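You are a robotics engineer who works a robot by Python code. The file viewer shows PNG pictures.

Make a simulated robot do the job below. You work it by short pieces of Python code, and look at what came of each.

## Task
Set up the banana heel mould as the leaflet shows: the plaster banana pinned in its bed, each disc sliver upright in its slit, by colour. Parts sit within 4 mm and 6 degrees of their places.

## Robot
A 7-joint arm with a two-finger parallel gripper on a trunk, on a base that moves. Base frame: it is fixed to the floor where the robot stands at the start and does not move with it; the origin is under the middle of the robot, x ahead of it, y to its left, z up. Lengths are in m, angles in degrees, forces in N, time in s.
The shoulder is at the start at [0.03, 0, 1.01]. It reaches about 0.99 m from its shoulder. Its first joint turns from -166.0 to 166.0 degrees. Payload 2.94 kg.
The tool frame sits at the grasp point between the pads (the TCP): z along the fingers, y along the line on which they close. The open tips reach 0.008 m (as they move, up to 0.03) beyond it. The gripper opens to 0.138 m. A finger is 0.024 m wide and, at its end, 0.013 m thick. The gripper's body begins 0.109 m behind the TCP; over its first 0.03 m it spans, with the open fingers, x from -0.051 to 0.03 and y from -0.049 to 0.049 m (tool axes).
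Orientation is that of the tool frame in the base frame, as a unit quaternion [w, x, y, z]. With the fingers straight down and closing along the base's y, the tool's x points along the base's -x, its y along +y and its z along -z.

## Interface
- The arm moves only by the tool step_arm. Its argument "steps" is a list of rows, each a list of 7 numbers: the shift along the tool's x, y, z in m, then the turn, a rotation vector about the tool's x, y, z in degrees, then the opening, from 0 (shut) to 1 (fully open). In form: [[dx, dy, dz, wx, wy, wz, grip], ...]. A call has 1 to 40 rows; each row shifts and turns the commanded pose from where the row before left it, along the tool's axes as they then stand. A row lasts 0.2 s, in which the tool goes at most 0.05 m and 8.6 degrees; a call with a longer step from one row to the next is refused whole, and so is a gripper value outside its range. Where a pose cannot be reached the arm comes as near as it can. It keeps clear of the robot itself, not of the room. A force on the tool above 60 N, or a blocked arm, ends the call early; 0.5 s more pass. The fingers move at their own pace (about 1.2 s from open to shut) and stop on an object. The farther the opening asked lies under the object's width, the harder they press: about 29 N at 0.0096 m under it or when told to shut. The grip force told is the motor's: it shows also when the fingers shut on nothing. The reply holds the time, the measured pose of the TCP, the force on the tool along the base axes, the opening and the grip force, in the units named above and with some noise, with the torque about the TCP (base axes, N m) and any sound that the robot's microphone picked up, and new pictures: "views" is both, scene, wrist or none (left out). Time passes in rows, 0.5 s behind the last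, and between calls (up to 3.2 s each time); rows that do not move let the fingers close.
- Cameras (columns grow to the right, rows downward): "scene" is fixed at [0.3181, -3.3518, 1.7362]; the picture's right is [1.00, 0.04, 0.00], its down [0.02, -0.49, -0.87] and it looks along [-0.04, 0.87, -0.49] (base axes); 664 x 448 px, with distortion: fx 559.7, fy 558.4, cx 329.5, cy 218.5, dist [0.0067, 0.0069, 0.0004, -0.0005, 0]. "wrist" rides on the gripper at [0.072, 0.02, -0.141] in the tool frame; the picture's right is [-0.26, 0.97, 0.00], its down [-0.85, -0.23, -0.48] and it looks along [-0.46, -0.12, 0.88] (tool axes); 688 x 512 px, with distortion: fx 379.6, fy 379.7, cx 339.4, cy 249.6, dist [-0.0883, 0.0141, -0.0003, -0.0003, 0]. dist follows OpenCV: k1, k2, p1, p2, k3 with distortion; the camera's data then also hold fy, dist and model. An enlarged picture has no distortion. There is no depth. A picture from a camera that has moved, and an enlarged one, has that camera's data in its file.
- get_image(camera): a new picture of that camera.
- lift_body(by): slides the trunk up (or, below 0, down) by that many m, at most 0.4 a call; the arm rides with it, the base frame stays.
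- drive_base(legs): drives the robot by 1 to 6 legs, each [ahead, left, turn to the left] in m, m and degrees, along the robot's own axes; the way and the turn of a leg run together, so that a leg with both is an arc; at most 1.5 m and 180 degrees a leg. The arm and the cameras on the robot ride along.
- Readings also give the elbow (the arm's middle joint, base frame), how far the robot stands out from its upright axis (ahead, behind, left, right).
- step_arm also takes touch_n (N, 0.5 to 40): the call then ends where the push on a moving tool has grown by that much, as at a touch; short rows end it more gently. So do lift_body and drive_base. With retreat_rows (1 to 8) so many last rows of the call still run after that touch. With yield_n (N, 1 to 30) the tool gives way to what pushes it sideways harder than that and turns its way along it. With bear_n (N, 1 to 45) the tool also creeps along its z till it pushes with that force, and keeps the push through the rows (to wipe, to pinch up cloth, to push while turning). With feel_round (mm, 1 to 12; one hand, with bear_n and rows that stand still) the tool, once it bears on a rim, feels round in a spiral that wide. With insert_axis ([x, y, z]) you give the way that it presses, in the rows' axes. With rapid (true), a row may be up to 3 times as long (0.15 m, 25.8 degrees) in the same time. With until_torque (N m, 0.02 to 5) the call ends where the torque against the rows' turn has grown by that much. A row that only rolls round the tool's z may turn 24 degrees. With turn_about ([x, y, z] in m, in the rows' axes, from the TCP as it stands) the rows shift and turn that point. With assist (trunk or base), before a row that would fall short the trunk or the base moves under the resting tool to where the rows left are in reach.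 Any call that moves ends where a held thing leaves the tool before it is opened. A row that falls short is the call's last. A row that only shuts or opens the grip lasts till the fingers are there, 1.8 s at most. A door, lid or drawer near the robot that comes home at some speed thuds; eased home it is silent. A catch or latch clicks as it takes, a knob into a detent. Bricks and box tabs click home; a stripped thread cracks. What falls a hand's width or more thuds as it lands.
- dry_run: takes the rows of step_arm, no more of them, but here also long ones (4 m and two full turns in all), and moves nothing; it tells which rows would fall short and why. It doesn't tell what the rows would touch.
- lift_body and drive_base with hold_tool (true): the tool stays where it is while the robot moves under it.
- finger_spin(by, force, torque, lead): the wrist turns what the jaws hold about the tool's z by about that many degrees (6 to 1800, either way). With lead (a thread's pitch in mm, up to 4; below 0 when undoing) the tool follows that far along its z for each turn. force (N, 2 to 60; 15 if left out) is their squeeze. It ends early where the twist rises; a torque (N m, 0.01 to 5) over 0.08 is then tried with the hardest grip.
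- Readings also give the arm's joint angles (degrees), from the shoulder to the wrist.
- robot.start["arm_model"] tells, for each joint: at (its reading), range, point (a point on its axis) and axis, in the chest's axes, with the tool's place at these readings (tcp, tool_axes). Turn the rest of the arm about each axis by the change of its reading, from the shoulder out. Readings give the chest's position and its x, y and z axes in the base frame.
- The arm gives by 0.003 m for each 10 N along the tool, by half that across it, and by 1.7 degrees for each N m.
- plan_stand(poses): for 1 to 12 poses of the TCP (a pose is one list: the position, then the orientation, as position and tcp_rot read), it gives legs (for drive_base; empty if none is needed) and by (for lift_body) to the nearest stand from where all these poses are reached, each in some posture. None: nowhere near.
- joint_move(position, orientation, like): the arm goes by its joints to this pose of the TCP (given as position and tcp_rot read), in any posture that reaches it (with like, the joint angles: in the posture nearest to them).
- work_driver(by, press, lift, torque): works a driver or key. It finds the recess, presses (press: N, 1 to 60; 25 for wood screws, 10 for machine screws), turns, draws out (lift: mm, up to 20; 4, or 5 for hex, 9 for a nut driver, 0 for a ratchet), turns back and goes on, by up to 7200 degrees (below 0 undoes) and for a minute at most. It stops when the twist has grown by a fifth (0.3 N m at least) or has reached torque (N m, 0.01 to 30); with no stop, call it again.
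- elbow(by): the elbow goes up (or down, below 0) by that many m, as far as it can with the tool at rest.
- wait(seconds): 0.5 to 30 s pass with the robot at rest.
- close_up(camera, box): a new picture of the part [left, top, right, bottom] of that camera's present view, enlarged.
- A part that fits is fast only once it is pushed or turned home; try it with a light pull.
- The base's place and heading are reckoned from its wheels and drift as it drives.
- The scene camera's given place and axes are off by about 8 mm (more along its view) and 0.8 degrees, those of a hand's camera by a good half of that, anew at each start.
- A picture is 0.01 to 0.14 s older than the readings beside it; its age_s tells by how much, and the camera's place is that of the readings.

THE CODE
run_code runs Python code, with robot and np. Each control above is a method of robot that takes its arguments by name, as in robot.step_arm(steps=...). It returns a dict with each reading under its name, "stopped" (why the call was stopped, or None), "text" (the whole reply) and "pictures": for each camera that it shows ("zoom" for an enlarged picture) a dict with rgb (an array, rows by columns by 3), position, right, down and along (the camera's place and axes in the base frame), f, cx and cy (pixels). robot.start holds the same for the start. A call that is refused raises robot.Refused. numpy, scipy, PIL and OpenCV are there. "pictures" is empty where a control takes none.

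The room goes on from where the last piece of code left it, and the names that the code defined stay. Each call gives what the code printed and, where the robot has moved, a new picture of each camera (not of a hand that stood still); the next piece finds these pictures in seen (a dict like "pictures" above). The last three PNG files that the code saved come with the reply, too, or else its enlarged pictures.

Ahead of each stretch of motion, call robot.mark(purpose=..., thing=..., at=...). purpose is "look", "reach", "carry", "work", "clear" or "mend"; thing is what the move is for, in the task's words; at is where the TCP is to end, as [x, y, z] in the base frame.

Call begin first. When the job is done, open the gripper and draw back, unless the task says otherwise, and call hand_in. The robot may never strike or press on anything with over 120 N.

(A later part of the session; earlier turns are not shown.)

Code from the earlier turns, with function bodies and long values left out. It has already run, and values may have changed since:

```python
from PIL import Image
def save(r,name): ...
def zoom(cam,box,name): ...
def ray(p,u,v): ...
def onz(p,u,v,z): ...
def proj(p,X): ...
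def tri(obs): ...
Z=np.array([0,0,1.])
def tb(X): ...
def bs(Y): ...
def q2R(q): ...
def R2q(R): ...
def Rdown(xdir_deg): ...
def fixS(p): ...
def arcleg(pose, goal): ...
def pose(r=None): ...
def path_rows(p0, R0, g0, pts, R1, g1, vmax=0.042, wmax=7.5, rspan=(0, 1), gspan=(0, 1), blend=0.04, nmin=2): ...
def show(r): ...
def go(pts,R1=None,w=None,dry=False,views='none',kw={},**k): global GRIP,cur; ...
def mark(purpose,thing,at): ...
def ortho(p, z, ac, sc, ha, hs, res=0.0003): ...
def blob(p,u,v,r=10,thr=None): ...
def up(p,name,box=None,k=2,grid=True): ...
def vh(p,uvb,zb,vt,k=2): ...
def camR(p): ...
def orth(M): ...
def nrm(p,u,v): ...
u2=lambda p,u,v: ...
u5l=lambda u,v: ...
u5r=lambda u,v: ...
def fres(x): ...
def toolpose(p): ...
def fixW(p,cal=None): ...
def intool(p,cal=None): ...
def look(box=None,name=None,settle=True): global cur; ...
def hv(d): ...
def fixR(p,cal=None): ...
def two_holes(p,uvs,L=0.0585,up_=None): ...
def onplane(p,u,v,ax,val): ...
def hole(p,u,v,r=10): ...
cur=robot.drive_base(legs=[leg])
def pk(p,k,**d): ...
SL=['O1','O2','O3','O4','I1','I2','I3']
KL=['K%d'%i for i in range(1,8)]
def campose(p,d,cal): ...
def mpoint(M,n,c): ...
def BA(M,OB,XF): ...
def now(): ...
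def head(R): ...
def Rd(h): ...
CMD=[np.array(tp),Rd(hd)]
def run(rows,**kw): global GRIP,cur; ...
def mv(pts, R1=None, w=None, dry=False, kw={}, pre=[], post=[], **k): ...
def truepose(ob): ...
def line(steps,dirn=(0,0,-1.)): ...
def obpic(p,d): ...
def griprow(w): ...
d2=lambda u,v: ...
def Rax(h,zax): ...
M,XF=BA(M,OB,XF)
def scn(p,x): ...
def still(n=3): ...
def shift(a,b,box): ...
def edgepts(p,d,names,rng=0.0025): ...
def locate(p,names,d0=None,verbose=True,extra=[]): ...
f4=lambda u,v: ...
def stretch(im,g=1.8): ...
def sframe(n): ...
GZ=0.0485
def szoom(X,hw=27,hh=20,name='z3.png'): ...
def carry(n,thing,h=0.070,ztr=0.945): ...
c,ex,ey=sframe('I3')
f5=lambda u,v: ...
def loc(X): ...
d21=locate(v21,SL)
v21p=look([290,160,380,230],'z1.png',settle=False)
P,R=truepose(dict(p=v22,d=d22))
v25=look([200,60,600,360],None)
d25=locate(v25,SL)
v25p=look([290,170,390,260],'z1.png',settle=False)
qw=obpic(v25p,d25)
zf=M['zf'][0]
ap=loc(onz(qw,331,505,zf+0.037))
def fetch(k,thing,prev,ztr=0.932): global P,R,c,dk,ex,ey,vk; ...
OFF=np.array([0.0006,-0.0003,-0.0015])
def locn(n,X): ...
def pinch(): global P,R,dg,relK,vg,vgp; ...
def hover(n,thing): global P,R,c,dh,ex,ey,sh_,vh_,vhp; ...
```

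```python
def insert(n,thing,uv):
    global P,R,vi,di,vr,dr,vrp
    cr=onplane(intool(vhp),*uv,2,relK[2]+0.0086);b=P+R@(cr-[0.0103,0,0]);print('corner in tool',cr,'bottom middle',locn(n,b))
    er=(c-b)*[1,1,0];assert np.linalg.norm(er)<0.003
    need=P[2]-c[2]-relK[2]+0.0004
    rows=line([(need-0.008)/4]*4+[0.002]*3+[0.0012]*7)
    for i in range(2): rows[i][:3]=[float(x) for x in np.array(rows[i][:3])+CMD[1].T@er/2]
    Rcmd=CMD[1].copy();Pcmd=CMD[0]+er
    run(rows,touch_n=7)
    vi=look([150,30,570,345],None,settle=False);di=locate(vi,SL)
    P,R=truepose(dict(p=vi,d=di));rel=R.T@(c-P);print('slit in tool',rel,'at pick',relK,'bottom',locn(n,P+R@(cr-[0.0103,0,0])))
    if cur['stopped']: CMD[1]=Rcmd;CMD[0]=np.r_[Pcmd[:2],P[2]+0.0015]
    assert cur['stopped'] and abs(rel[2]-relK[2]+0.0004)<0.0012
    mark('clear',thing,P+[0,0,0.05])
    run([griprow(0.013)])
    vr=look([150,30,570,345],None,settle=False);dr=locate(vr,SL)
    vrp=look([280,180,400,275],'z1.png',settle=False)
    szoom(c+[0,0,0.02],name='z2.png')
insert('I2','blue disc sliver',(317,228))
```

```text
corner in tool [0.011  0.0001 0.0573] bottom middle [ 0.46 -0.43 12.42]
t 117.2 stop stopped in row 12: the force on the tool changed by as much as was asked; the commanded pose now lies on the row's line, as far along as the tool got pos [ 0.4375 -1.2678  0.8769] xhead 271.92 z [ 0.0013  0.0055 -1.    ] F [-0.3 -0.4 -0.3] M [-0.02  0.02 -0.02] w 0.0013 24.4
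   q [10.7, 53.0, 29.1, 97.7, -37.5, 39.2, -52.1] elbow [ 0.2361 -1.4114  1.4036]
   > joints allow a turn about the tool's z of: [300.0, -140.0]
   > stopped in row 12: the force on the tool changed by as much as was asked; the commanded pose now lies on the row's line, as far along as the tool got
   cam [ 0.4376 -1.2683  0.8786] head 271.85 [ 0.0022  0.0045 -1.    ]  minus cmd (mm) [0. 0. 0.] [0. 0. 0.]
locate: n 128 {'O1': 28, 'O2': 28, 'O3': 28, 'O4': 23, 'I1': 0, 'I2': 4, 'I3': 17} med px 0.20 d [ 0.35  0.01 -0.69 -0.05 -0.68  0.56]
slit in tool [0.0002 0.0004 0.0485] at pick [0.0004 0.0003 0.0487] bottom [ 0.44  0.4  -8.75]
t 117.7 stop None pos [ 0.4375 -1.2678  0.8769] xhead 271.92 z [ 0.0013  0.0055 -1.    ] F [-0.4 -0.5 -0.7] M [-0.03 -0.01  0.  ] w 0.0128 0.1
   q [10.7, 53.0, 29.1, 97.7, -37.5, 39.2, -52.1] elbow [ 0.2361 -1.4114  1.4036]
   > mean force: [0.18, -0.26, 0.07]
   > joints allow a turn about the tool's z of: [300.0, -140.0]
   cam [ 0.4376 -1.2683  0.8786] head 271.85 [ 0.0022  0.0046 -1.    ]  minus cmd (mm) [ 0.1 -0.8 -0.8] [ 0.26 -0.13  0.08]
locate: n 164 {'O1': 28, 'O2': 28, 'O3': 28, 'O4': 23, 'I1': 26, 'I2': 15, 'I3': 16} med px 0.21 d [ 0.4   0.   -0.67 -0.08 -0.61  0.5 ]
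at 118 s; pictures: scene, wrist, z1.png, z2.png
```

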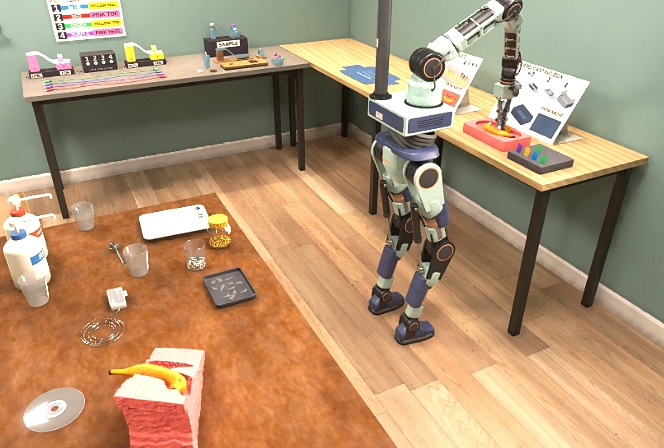

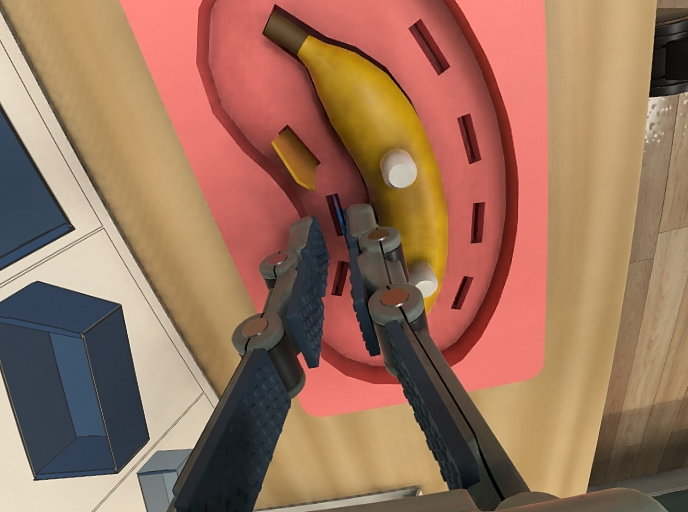

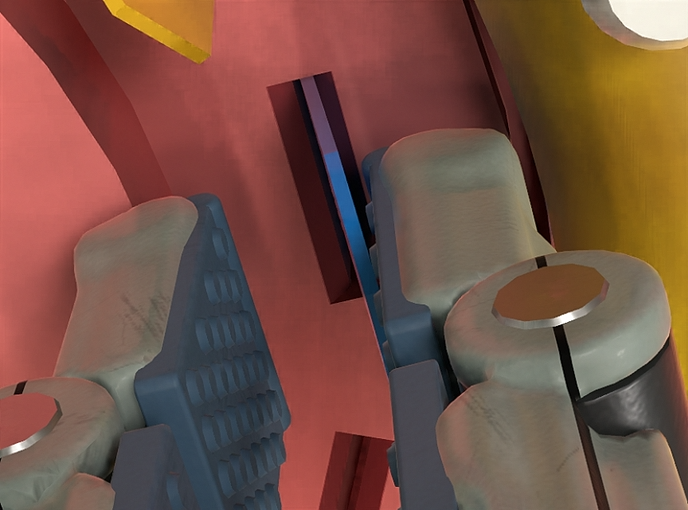

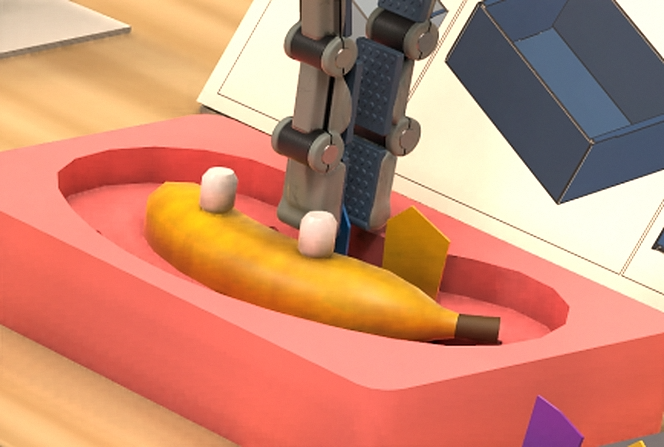

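```python
vr2=look([280,180,400,275],'z1.png');vr2w=look([150,30,570,345],None,settle=False);dr2=locate(vr2w,SL)
qw=obpic(vrp,dr)
print('held shoulder',onplane(intool(vhp),294,370,1,0.0), 'bottom')
for h_ in(0.0225,0.0235,0.0245): print('shoulder',locn('I2',onz(qw,331,153,zf+h_)))
print('base',locn('I2',onz(qw,308,80,zf-0.003)),'cam',locn('I2',qw['position']))
ye=look([255,110,345,200],'z2.png',settle=False)
bl=look([315,185,365,235],'z3.png',settle=False);Image.fromarray(stretch(bl['rgb'],2)).save('z3.png')
```

```text
locate: n 158 {'O1': 28, 'O2': 28, 'O3': 28, 'O4': 23, 'I1': 26, 'I2': 8, 'I3': 17} med px 0.19 d [ 0.36 -0.02 -0.62 -0.1  -0.71  0.49]
held shoulder [0.014 0.    0.024] bottom
shoulder [13.06 -3.77 22.5 ]
shoulder [13.47 -3.89 23.5 ]
shoulder [13.88 -4.   24.5 ]
base [10.59 -0.68 -3.  ] cam [ 79.52 -22.21 184.  ]
at 118 s; pictures: scene, wrist, z1.png, z2.png, z3.png
```

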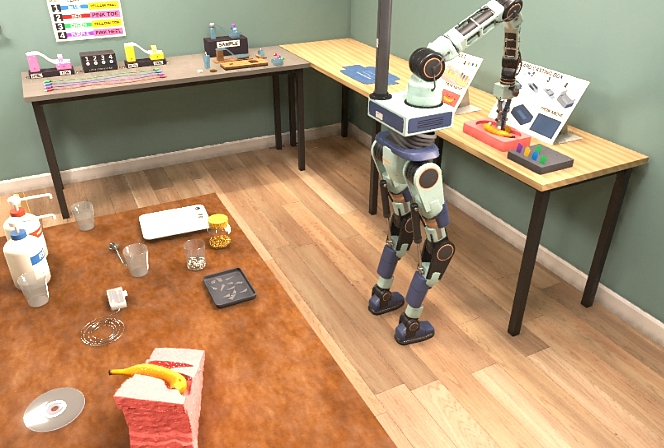

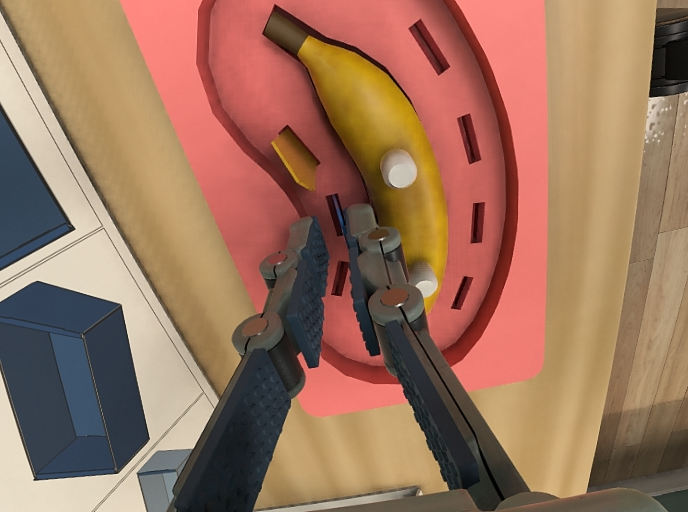

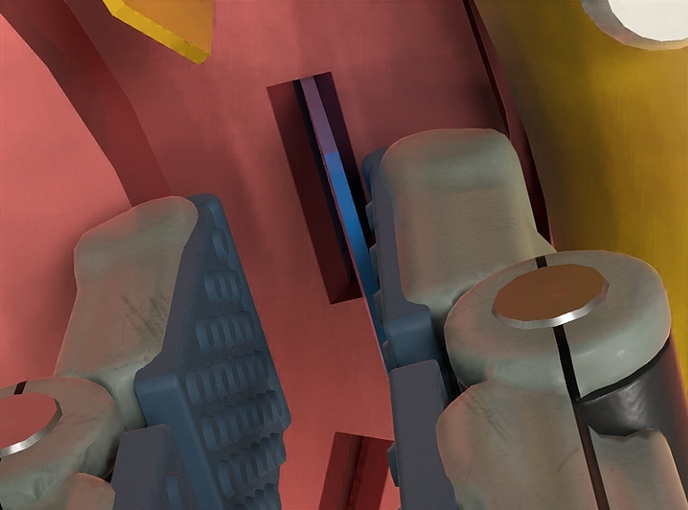

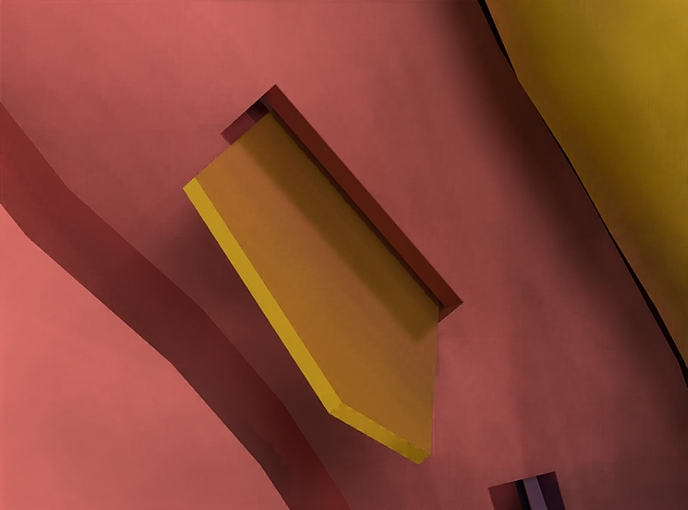

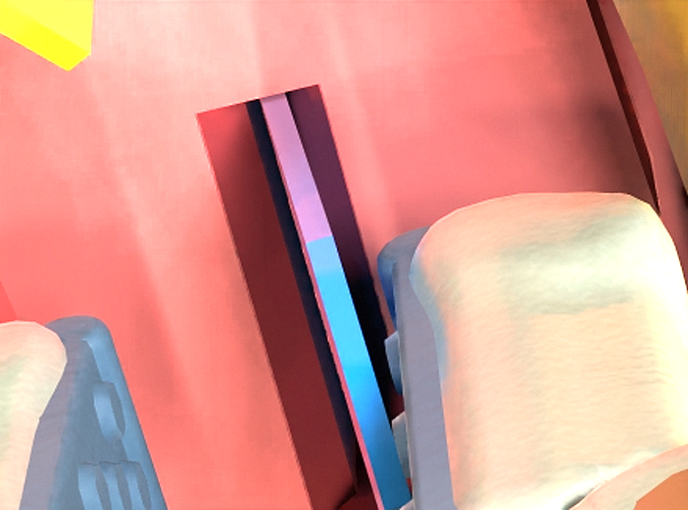

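```python
qy=obpic(ye,dr2);q25=obpic(v25p,d25)
for a_,b_ in[((189,183),(274,251)),((334,408),(331,505))]:
    X,e=tri([(qy,*a_),(q25,*b_)]);print('yellow',locn('I3',X),e)
mark('mend','blue disc sliver',P)
run([griprow(0.0)])
sa=szoom(c+[0,0,0.02],name='z2.png');pa=look([290,160,380,230],None,settle=False)
run(line([0.002]*6)+still(3))
sb_=szoom(c+[0,0,0.02],name='z2.png');pb=look([290,160,380,230],'z1.png',settle=False)
print('hand px',shift(sa,sb_,(300,10,420,170)),'sliver in hand',shift(pa,pb,(275,350,325,400)))
run(line([-0.004,-0.004,-0.002,-0.0012])+still(3))
print('hand px',shift(sa,szoom(c+[0,0,0.02],name='z2.png'),(300,10,420,170)))
```

```text
yellow [12.69  0.47 27.28] [array([ 0., -0.]), array([-0.,  0.])]
yellow [-4.6   0.28 38.94] [array([ 0.1, -0.2]), array([-0.2,  0.2])]
t 119.0 stop None pos [ 0.4375 -1.2679  0.8769] xhead 271.92 z [ 0.0013  0.0055 -1.    ] F [-0.4 -0.  -0.8] M [-0.   -0.01  0.  ] w 0.0013 24.6
   q [10.7, 53.0, 29.1, 97.7, -37.5, 39.2, -52.1] elbow [ 0.2361 -1.4114  1.4036]
   > mean force: [0.09, 0.11, 0.06]
   > joints allow a turn about the tool's z of: [300.0, -140.0]
   cam [ 0.4376 -1.2683  0.8786] head 271.85 [ 0.002   0.0045 -1.    ]  minus cmd (mm) [ 0.1 -0.8 -0.8] [ 0.26 -0.12  0.07]
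t 120.9 stop None pos [ 0.4378 -1.2675  0.8766] xhead 271.82 z [ 0.0079  0.0025 -1.    ] F [-1.4 -1.1 25.8] M [-0.12  0.13 -0.03] w 0.0013 24.5
   q [10.2, 53.3, 28.8, 97.3, -37.8, 39.1, -51.7] elbow [ 0.2394 -1.4064  1.4015]
   > mean force: [-0.26, -3.12, 26.31]
   > joints allow a turn about the tool's z of: [300.0, -140.0]
   cam [ 0.4389 -1.2682  0.8779] head 271.81 [ 0.0084  0.0012 -1.    ]  minus cmd (mm) [ 1.4 -0.7 10.6] [ 0.07 -0.48  0.04]
hand px [-0.76  0.39] sliver in hand [ 0.73 -0.23]
t 122.4 stop None pos [ 0.4375 -1.2675  0.8768] xhead 271.82 z [ 0.003   0.0065 -1.    ] F [-0.1  0.5  1.7] M [ 0.01 -0.   -0.01] w 0.0013 23.9
   q [10.5, 53.0, 29.0, 97.7, -37.5, 39.1, -52.1] elbow [ 0.2383 -1.4097  1.4019]
   > mean force: [0.17, 0.02, 1.6]
   > joints allow a turn about the tool's z of: [300.0, -140.0]
   cam [ 0.4376 -1.2674  0.8773] head 271.87 [ 0.0047  0.005  -1.    ]  minus cmd (mm) [ 0.1  0.2 -1.2] [ 0.29 -0.27  0.1 ]
hand px [-0.83  0.12]
at 122 s; pictures: scene, wrist, z1.png, z2.png
```

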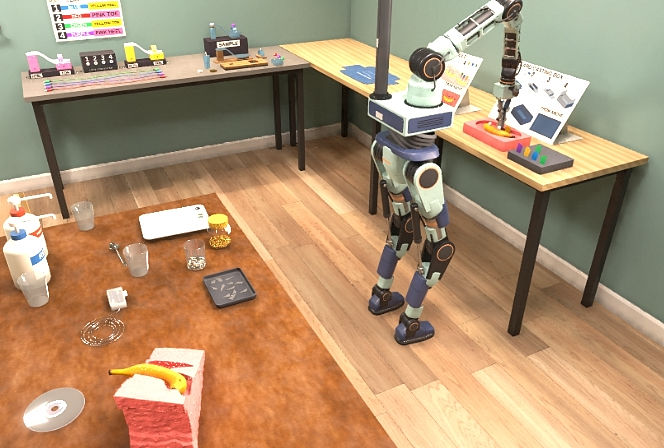

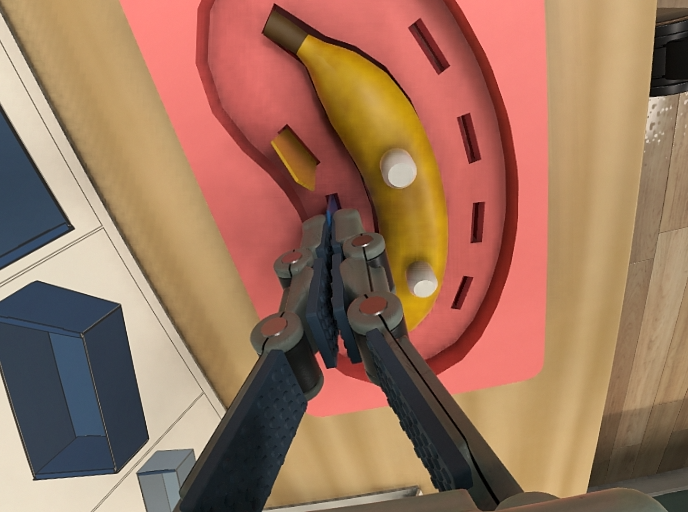

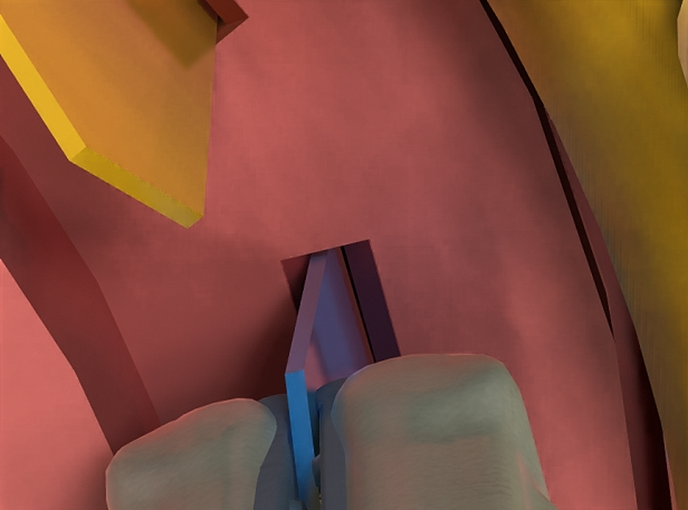

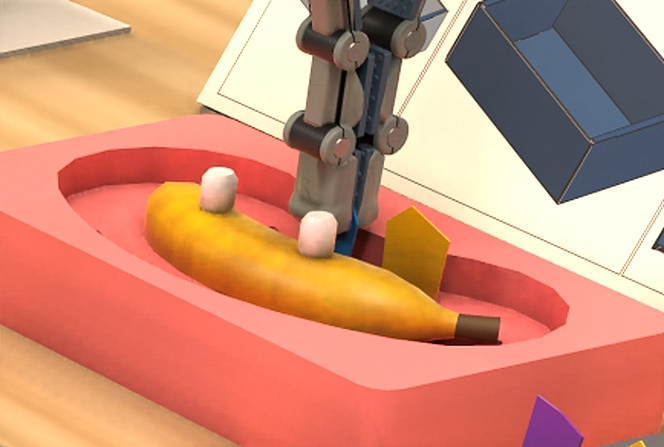

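```python
run(line([-0.0007,-0.0007])+still(5))
print('hand px',shift(sa,szoom(c+[0,0,0.02],name='z2.png'),(300,10,420,170)))
pc_=look([290,160,380,230],'z1.png',settle=False);print(shift(pa,pc_,(275,350,325,400)))
```

```text
t 123.9 stop None pos [ 0.4374 -1.2675  0.8769] xhead 271.92 z [ 0.0024  0.0038 -1.    ] F [-0.1 -0.3 -0.9] M [ 0.03 -0.01 -0.01] w 0.0013 24.2
   q [10.6, 53.0, 29.0, 97.7, -37.4, 39.1, -52.1] elbow [ 0.2383 -1.4097  1.4019]
   > mean force: [0.24, 0.2, -0.29]
   > joints allow a turn about the tool's z of: [300.0, -140.0]
   cam [ 0.4376 -1.2674  0.8775] head 271.88 [ 0.0042  0.0051 -1.    ]  minus cmd (mm) [ 0.1  0.1 -2.5] [ 0.29 -0.24  0.1 ]
hand px [-0.75 -0.13]
[-0.18  0.14]
at 124 s; pictures: scene, wrist, z2.png, z1.png
```

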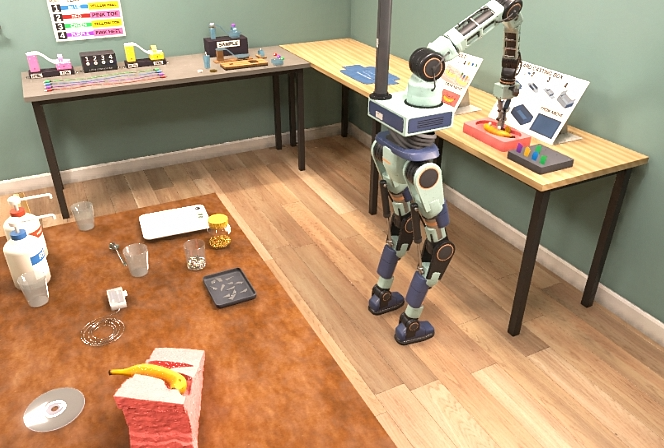

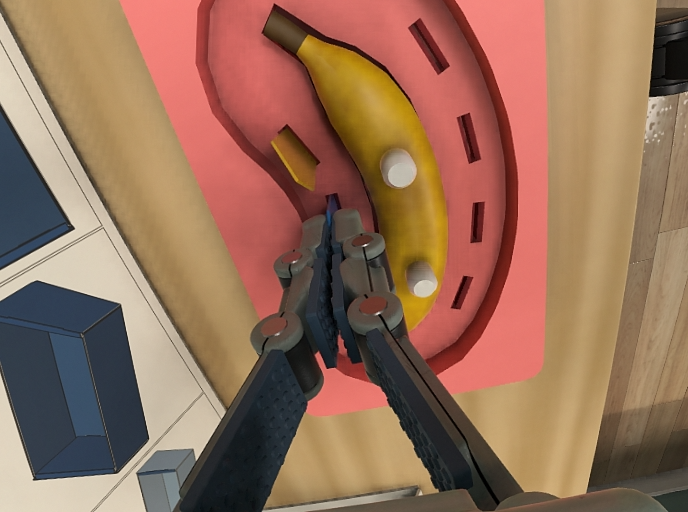

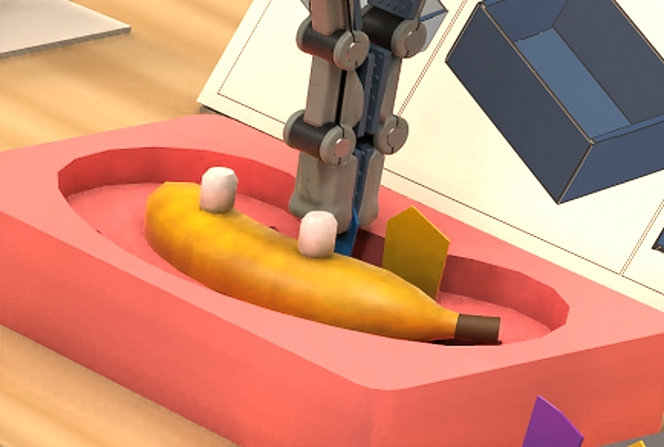

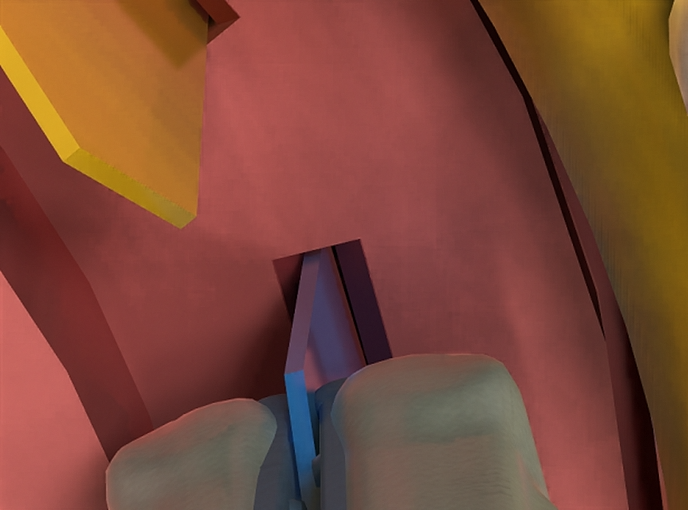

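```python
run(line([-0.0006])+still(4))
print('hand px',shift(sa,szoom(c+[0,0,0.02],name='z2.png'),(300,10,420,170)))
pc_=look([290,160,380,230],'z1.png',settle=False);print(shift(pa,pc_,(275,350,325,400)))
```

```text
t 125.4 stop None pos [ 0.4378 -1.2676  0.8777] xhead 271.92 z [ 0.0024  0.0038 -1.    ] F [ 0.7  0.2 -0.5] M [0.01 0.03 0.01] w 0.0013 24.5
   q [10.6, 52.8, 29.0, 97.8, -37.4, 39.1, -52.1] elbow [ 0.235  -1.4073  1.4048]
   > mean force: [0.24, 0.12, -0.09]
   > joints allow a turn about the tool's z of: [300.0, -140.0]
   cam [ 0.4374 -1.2672  0.8783] head 271.92 [ 0.003   0.0039 -1.    ]  minus cmd (mm) [-0.1  0.3 -2.2] [ 0.23 -0.17  0.15]
hand px [-2.53 -1.82]
[-0.05 -0.15]
at 125 s; pictures: scene, wrist, z2.png, z1.png
```

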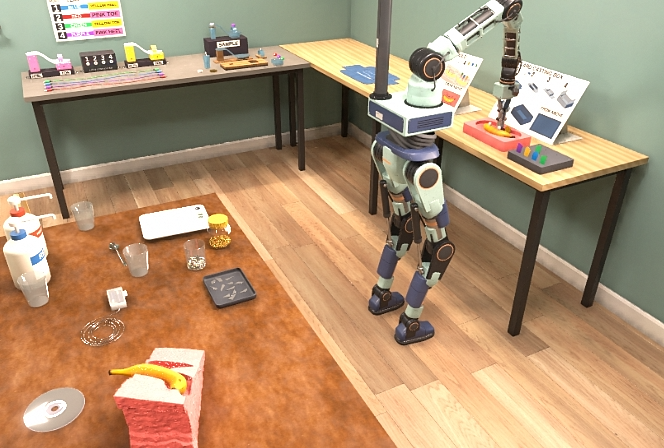

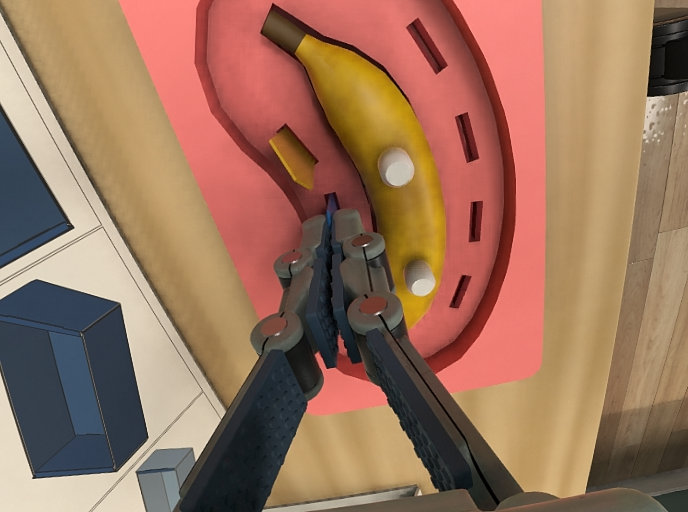

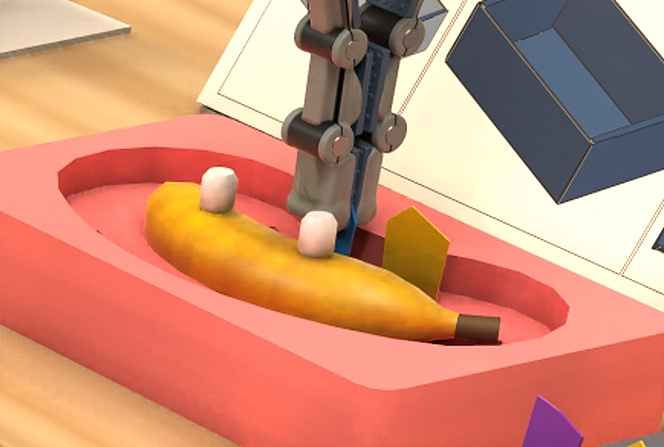

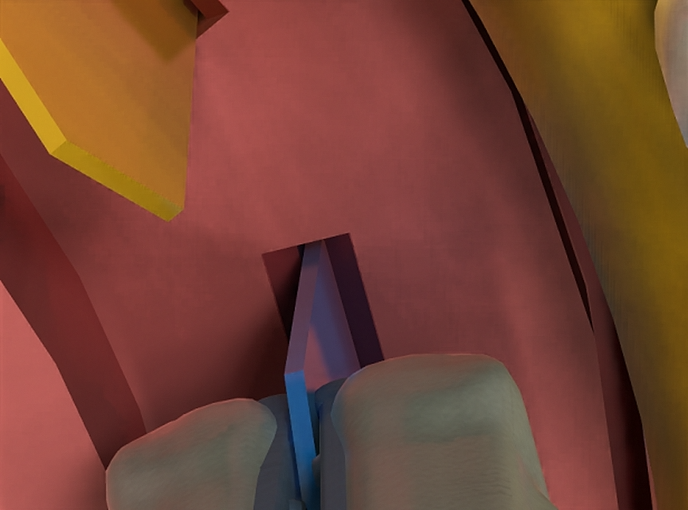

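```python
run(line([0.0009,0.0009])+still(2))
pa=look([290,160,380,230],None,settle=False)
run([griprow(0.0032)]*3)
pb=look([290,160,380,230],None,settle=False)
Image.fromarray(stretch(np.hstack([pa['rgb'],pb['rgb']]),1.4)).save('z1.png')
vr=look([150,30,570,345],None,settle=False);dr=locate(vr,SL);P,R=truepose(dict(p=vr,d=dr));print(R.T@(c-P))
```

```text
t 126.2 stop None pos [ 0.4363 -1.267   0.8773] xhead 271.92 z [ 0.0024  0.0038 -1.    ] F [ 0.1 -1.4  1.6] M [ 0.    0.01 -0.01] w 0.0013 24.0
   q [10.5, 53.0, 29.0, 97.8, -37.5, 39.0, -52.0] elbow [ 0.2369 -1.4089  1.4037]
   > mean force: [-0.16, -0.1, 2.07]
   > joints allow a turn about the tool's z of: [300.0, -140.0]
   cam [ 0.437  -1.2681  0.8779] head 271.92 [ 0.0036  0.0047 -1.    ]  minus cmd (mm) [-0.5 -0.6 -0.9] [ 0.27 -0.21  0.15]
t 127.0 stop None pos [ 0.4362 -1.2669  0.8774] xhead 271.92 z [ 0.0024  0.0038 -1.    ] F [ 0.3 -0.9  3.5] M [ 0.    0.01 -0.01] w 0.0013 4.7
   q [10.5, 52.9, 29.0, 97.8, -37.5, 39.0, -52.0] elbow [ 0.2369 -1.4089  1.4037]
   > mean force: [0.25, -0.18, 3.02]
   > joints allow a turn about the tool's z of: [300.0, -140.0]
   cam [ 0.4369 -1.2681  0.878 ] head 271.93 [ 0.0042  0.0049 -1.    ]  minus cmd (mm) [-0.5 -0.6 -0.8] [ 0.28 -0.24  0.16]
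locate: n 131 {'O1': 28, 'O2': 28, 'O3': 28, 'O4': 23, 'I1': 0, 'I2': 7, 'I3': 17} med px 0.21 d [ 0.21  0.21 -0.13 -0.14 -0.37 -0.5 ]
[ 0.0006 -0.0003  0.0485]
at 127 s; pictures: scene, wrist, z1.png
```

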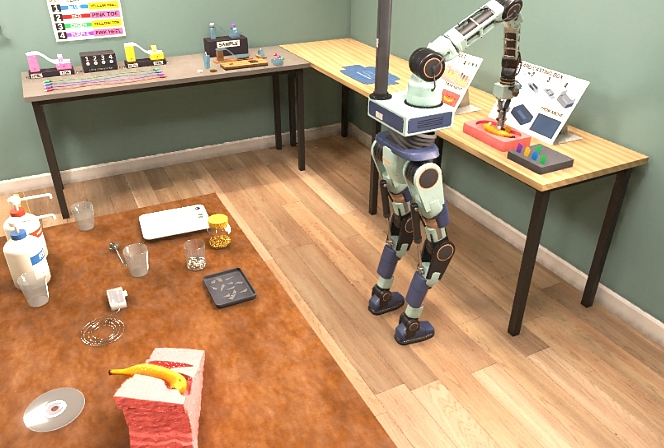

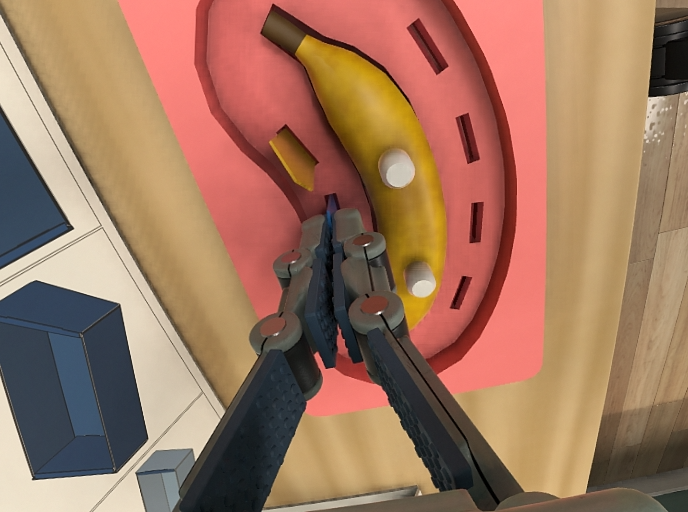

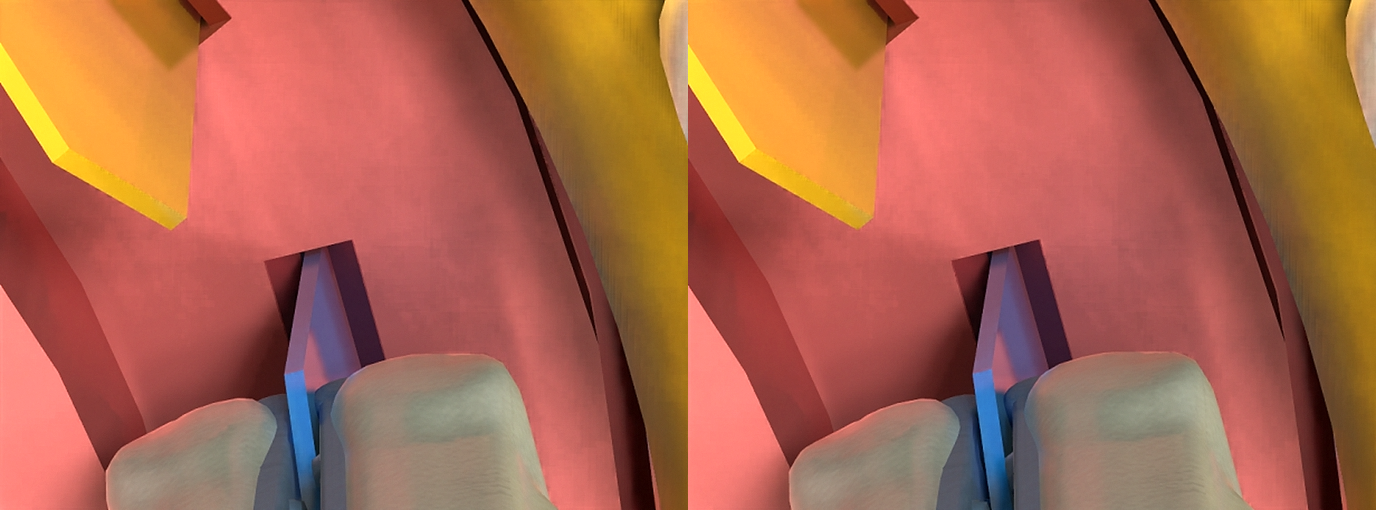

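```python
run([griprow(0.0064)]*3)
pb=look([280,180,400,275],'z1.png',settle=False)
vr=look([150,30,570,345],None,settle=False);dr=locate(vr,SL);P,R=truepose(dict(p=vr,d=dr));print(R.T@(c-P))
```

```text
t 127.8 stop None pos [ 0.4368 -1.2675  0.8746] xhead 271.92 z [ 0.0024  0.0038 -1.    ] F [-0.7  1.4  0.6] M [-0.03  0.01 -0.01] w 0.0072 0.1
   q [10.5, 53.0, 28.9, 97.8, -37.5, 38.9, -52.0] elbow [ 0.2332 -1.4098  1.4021]
   > mean force: [-0.33, 0.07, 0.96]
   > joints allow a turn about the tool's z of: [300.0, -140.0]
   cam [ 0.4381 -1.2664  0.8768] head 271.93 [ 0.0029  0.0051 -1.    ]  minus cmd (mm) [ 0.7  1.1 -2. ] [ 0.29 -0.17  0.16]
locate: n 132 {'O1': 28, 'O2': 28, 'O3': 28, 'O4': 23, 'I1': 5, 'I2': 4, 'I3': 16} med px 0.19 d [-0.77 -1.54 -0.21 -0.42 -0.94 -0.13]
[ 0.0005 -0.0001  0.0473]
at 128 s; pictures: scene, wrist, z1.png
```

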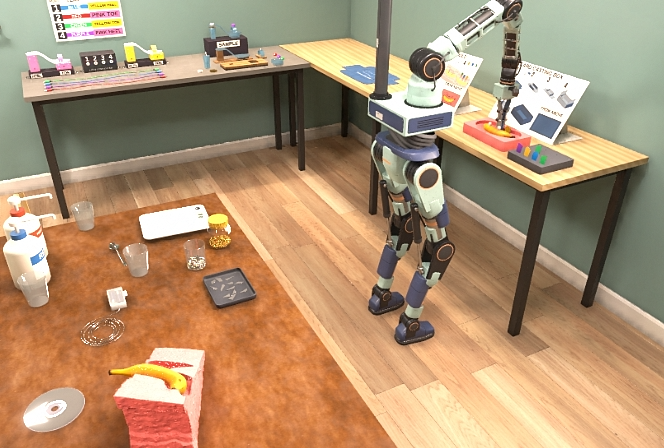

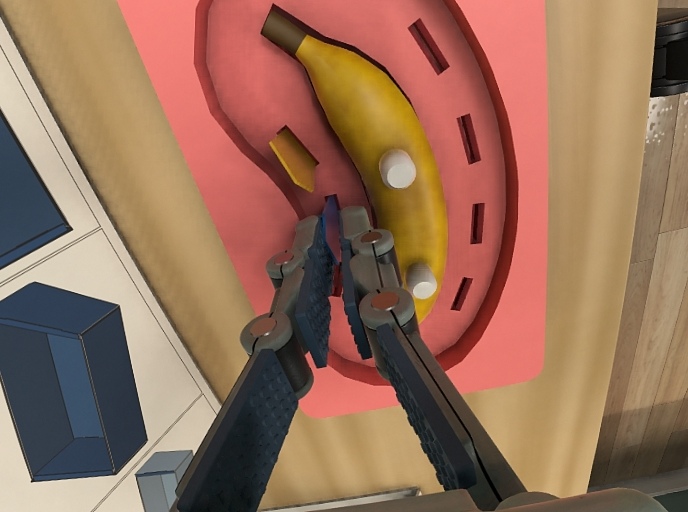

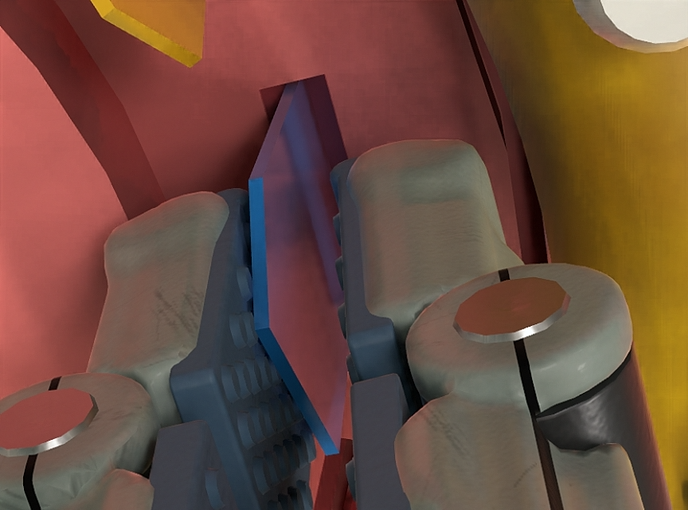

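```python
qw=obpic(pb,dr)
print('R',locn('I2',onz(qw,255,179,zf+0.0245)),'apex',locn('I2',onz(qw,262,329,zf+0.0365)),'L',locn('I2',onz(qw,332,453,zf+0.026)),'base',locn('I2',onz(qw,293,83,zf-0.005)))
pb2=look([280,180,400,275],'z1.png');print(shift(pb,pb2,(240,160,290,220)),cur['width'])
```

```text
R [13.4   2.11 24.5 ] apex [ 5.43  3.31 36.5 ] L [-13.74   2.54  26.  ] base [10.05  0.35 -5.  ]
[ 0.38 -0.48] 0.0072
at 128 s; pictures: scene, wrist, z1.png
```

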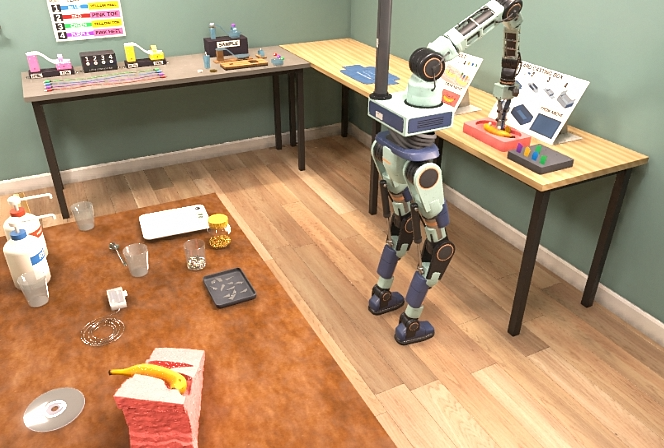

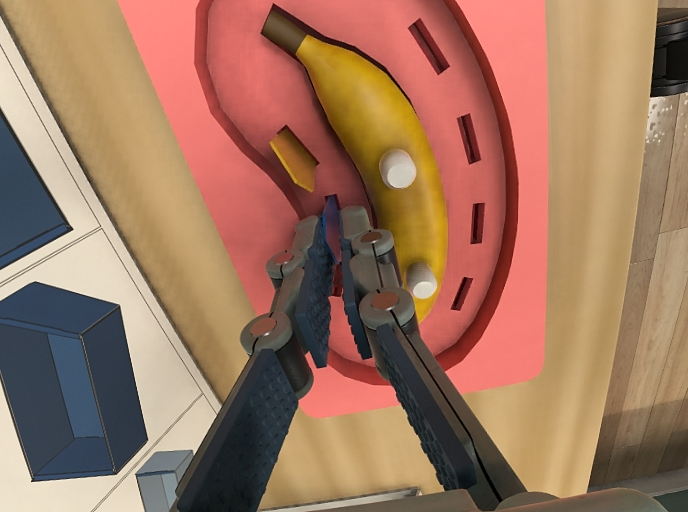

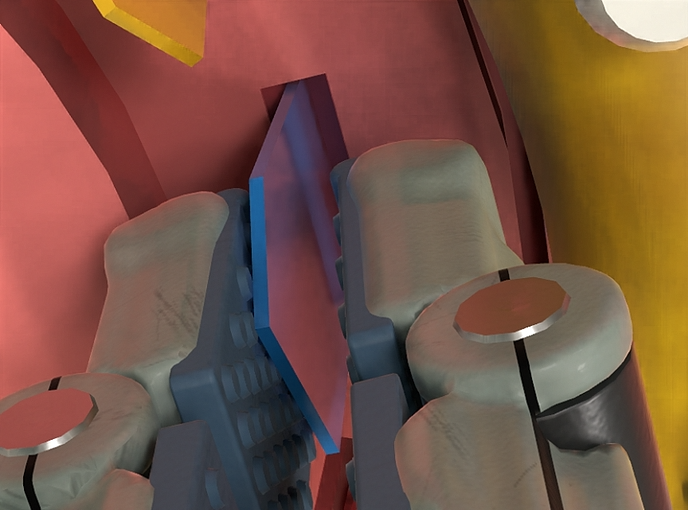

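```python
run([griprow(0.016)])
pb=look([280,180,400,275],None);vr=look([150,30,570,345],None,settle=False);dr=locate(vr,SL)
cur=robot.wait(seconds=4)
pb2=look([280,180,400,275],None,settle=False)
Image.fromarray(stretch(np.hstack([pb['rgb'],pb2['rgb']]),1.4)).save('z1.png')
print(shift(pb,pb2,(225,160,290,350)),shift(pb,pb2,(305,60,350,140)))
```

```text
t 128.9 stop None pos [ 0.4369 -1.2675  0.8748] xhead 271.92 z [ 0.0024  0.0038 -1.    ] F [-0.1  0.6  0.5] M [-0.01 -0.02  0.03] w 0.0159 0.0
   q [10.5, 53.0, 28.9, 97.8, -37.5, 38.9, -52.0] elbow [ 0.2332 -1.4098  1.4021]
   > mean force: [0.35, 0.03, 0.09]
   > joints allow a turn about the tool's z of: [300.0, -140.0]
   cam [ 0.4382 -1.2664  0.8769] head 271.92 [ 0.0032  0.0053 -1.    ]  minus cmd (mm) [ 0.7  1.1 -1.8] [ 0.3  -0.19  0.15]
locate: n 157 {'O1': 28, 'O2': 28, 'O3': 28, 'O4': 23, 'I1': 27, 'I2': 7, 'I3': 16} med px 0.21 d [-0.64 -1.58 -0.11 -0.4  -0.61 -0.18]
[-1.15  0.46] [-0.06  0.14]
at 133 s; pictures: scene, wrist, z1.png
```

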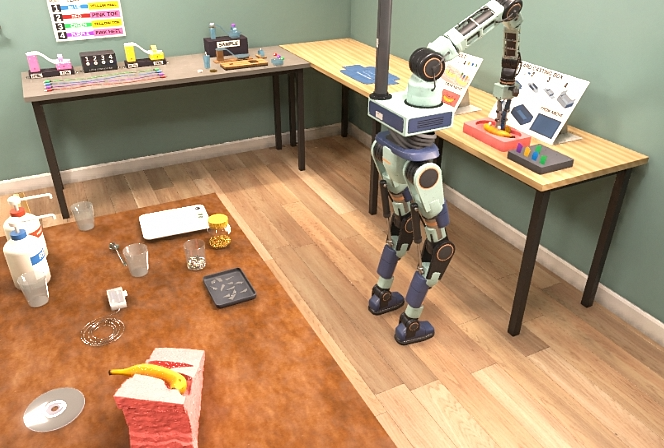

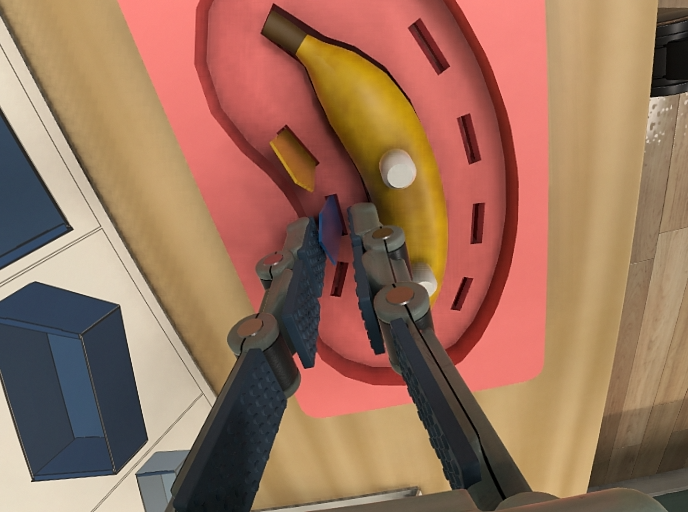

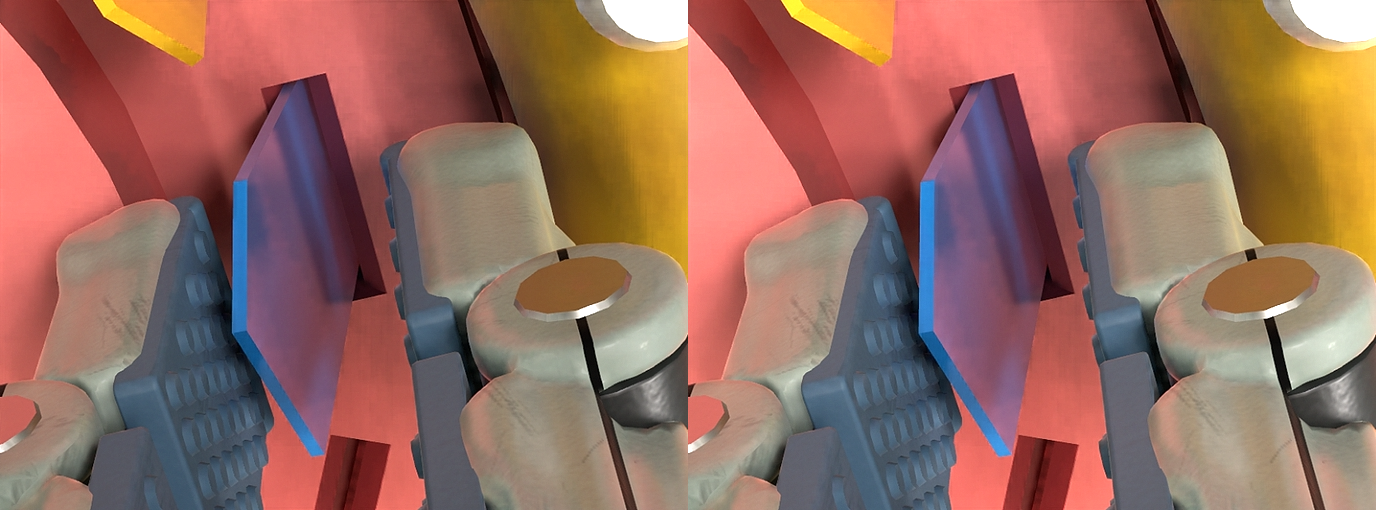

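```python
qw=obpic(pb,dr)
print('R',locn('I2',onz(qw,240,181,zf+0.0245)),'apex',locn('I2',onz(qw,240,332,zf+0.0365)),'base',locn('I2',onz(qw,291,83,zf-0.005)))
print('yellow creep',shift(pb,pb2,(90,0,220,75)))
P,R=truepose(dict(p=vr,d=dr))
run([griprow(0.0)])
def aim(P,R,zs,xs=0.0,ys=0.0,lean=0.5,over=0.0011):
    # wanted true pose: the sliver leans a touch to the far wall and lies against it
    Rw=Rax(np.degrees(np.arctan2(ex[1],ex[0])),-Z-np.radians(lean)*ey)
    return c+ey*over-Z*0.0047-Rw@np.array([xs,ys,zs+0.0047]),Rw
rel=R.T@(c-P);Pw,Rw=aim(P,R,rel[2],rel[0]);print((Pw-P)*1000)
tgt=CMD[0]+(Pw-P);Rt_=Rw@R.T@CMD[1]
mv([tgt+[0,0,0.003]],Rt_,vmax=0.002)
def peek(n):
    global P,R,vr,dr,pb
    vr=look([150,30,570,345],None,settle=False);dr=locate(vr,SL);P,R=truepose(dict(p=vr,d=dr));print('slit in tool',R.T@(c-P),'hand lean',np.degrees(-R[:,2]@ey).round(2))
    pb=look([305,180,365,230],None,settle=False);Image.fromarray(stretch(pb['rgb'],1.5)).save('z1.png')
peek('I2')
```

```text
R [13.48  3.6  24.5 ] apex [ 5.53  5.34 36.5 ] base [10.04  0.73 -5.  ]
yellow creep [-0.11  0.18]
t 134.0 stop None pos [ 0.4368 -1.2674  0.8748] xhead 271.92 z [ 0.0024  0.0038 -1.    ] F [-0.1  0.4  0.2] M [-0.03 -0.02 -0.02] w 0.0011 23.8
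   q [10.5, 53.0, 28.9, 97.8, -37.5, 38.9, -52.0] elbow [ 0.2332 -1.4098  1.4021]
   > mean force: [0.14, 0.07, -0.05]
   > joints allow a turn about the tool's z of: [300.0, -140.0]
   cam [ 0.4382 -1.2664  0.8769] head 271.92 [ 0.0032  0.0053 -1.    ]  minus cmd (mm) [ 0.7  1.1 -1.8] [ 0.3  -0.19  0.15]
[ 1.6661  0.2703 -0.0039]
t 135.1 stop None pos [ 0.4377 -1.267   0.8787] xhead 271.41 z [-0.0117 -0.     -0.9999] F [-0.7 -0.6 -1. ] M [-0.02  0.01 -0.04] w 0.0011 25.2
   q [10.4, 53.3, 29.2, 96.7, -36.8, 40.6, -52.3] elbow [ 0.236  -1.4053  1.4026]
   > joints allow a turn about the tool's z of: [290.0, -140.0]
   cam [ 0.4388 -1.2675  0.8795] head 271.39 [-0.0098 -0.0006 -1.    ]  minus cmd (mm) [-0.4 -0.3 -2.3] [ 0.26 -0.16 -0.  ]
locate: n 127 {'O1': 28, 'O2': 28, 'O3': 28, 'O4': 22, 'I1': 0, 'I2': 5, 'I3': 16} med px 0.18 d [-0.12  0.03 -0.3   0.18 -0.48  0.12]
slit in tool [0.0007 0.0005 0.0498] hand lean 0.53
at 135 s; pictures: scene, wrist, z1.png
```

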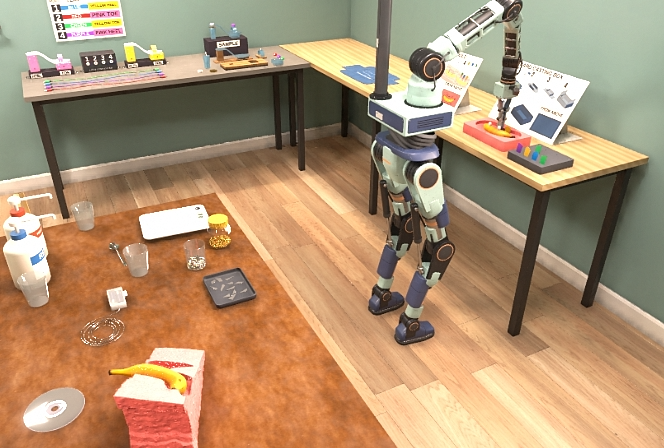

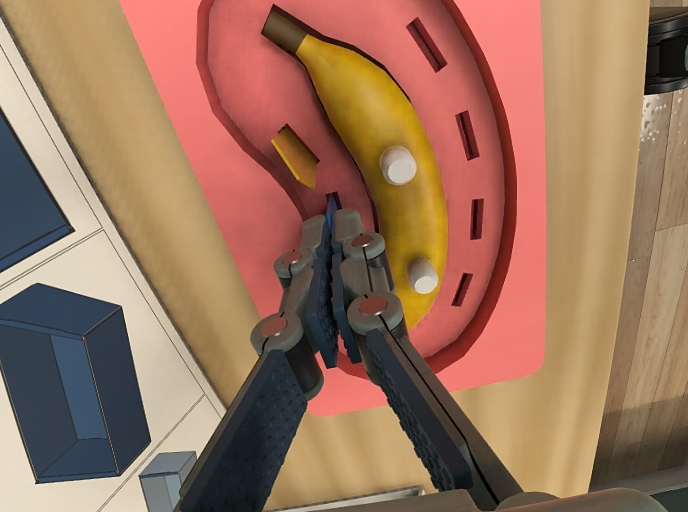

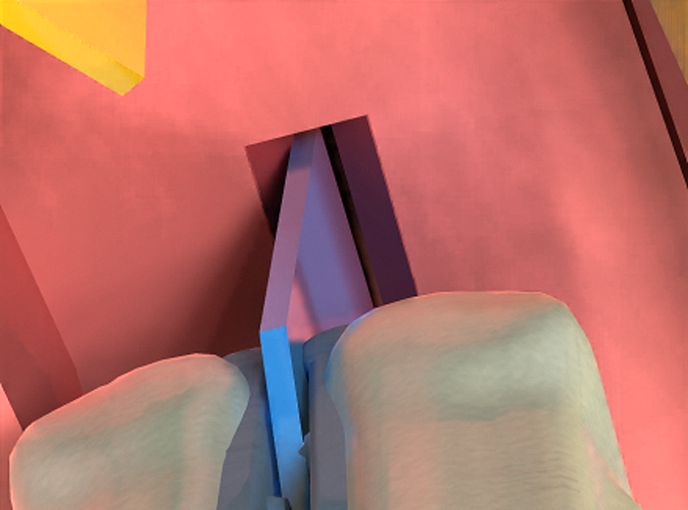

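```python
qw=obpic(pb,dr);print('R',locn('I2',onz(qw,273,329,zf+0.027)),'base',locn('I2',onz(qw,305,131,zf-0.005)))
rows=line([0.0003,0.0007]+[0.0006]*8);er=ey*0.0007
rows[0][:3]=[float(x) for x in np.array(rows[0][:3])+CMD[1].T@er]
Rcmd=CMD[1].copy();Pcmd=CMD[0]+er
run(rows,touch_n=2.5);peek('I2')
CMD[1]=Rcmd;CMD[0]=np.r_[Pcmd[:2],P[2]+0.002]
```

```text
R [13.    0.83 27.  ] base [10.23  0.41 -5.  ]
t 136.6 stop stopped in row 5: the force on the tool changed by as much as was asked; the commanded pose now lies on the row's line, as far along as the tool got pos [ 0.4382 -1.2669  0.8789] xhead 271.25 z [-0.0127  0.0017 -0.9999] F [-1.5  0.2 -0.4] M [0.01 0.06 0.02] w 0.0011 24.9
   q [10.5, 53.5, 29.3, 96.4, -36.7, 40.8, -52.5] elbow [ 0.238  -1.4074  1.4008]
   > joints allow a turn about the tool's z of: [290.0, -140.0]
   > stopped in row 5: the force on the tool changed by as much as was asked; the commanded pose now lies on the row's line, as far along as the tool got
   cam [ 0.4395 -1.2686  0.8798] head 271.31 [-0.0129  0.0014 -0.9999]  minus cmd (mm) [0. 0. 0.] [0. 0. 0.]
locate: n 131 {'O1': 28, 'O2': 28, 'O3': 28, 'O4': 23, 'I1': 0, 'I2': 8, 'I3': 16} med px 0.20 d [-0.5   0.69 -1.2  -0.26 -0.51  0.64]
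slit in tool [0.0004 0.0008 0.0492] hand lean 0.71
at 137 s; pictures: scene, wrist, z1.png
```

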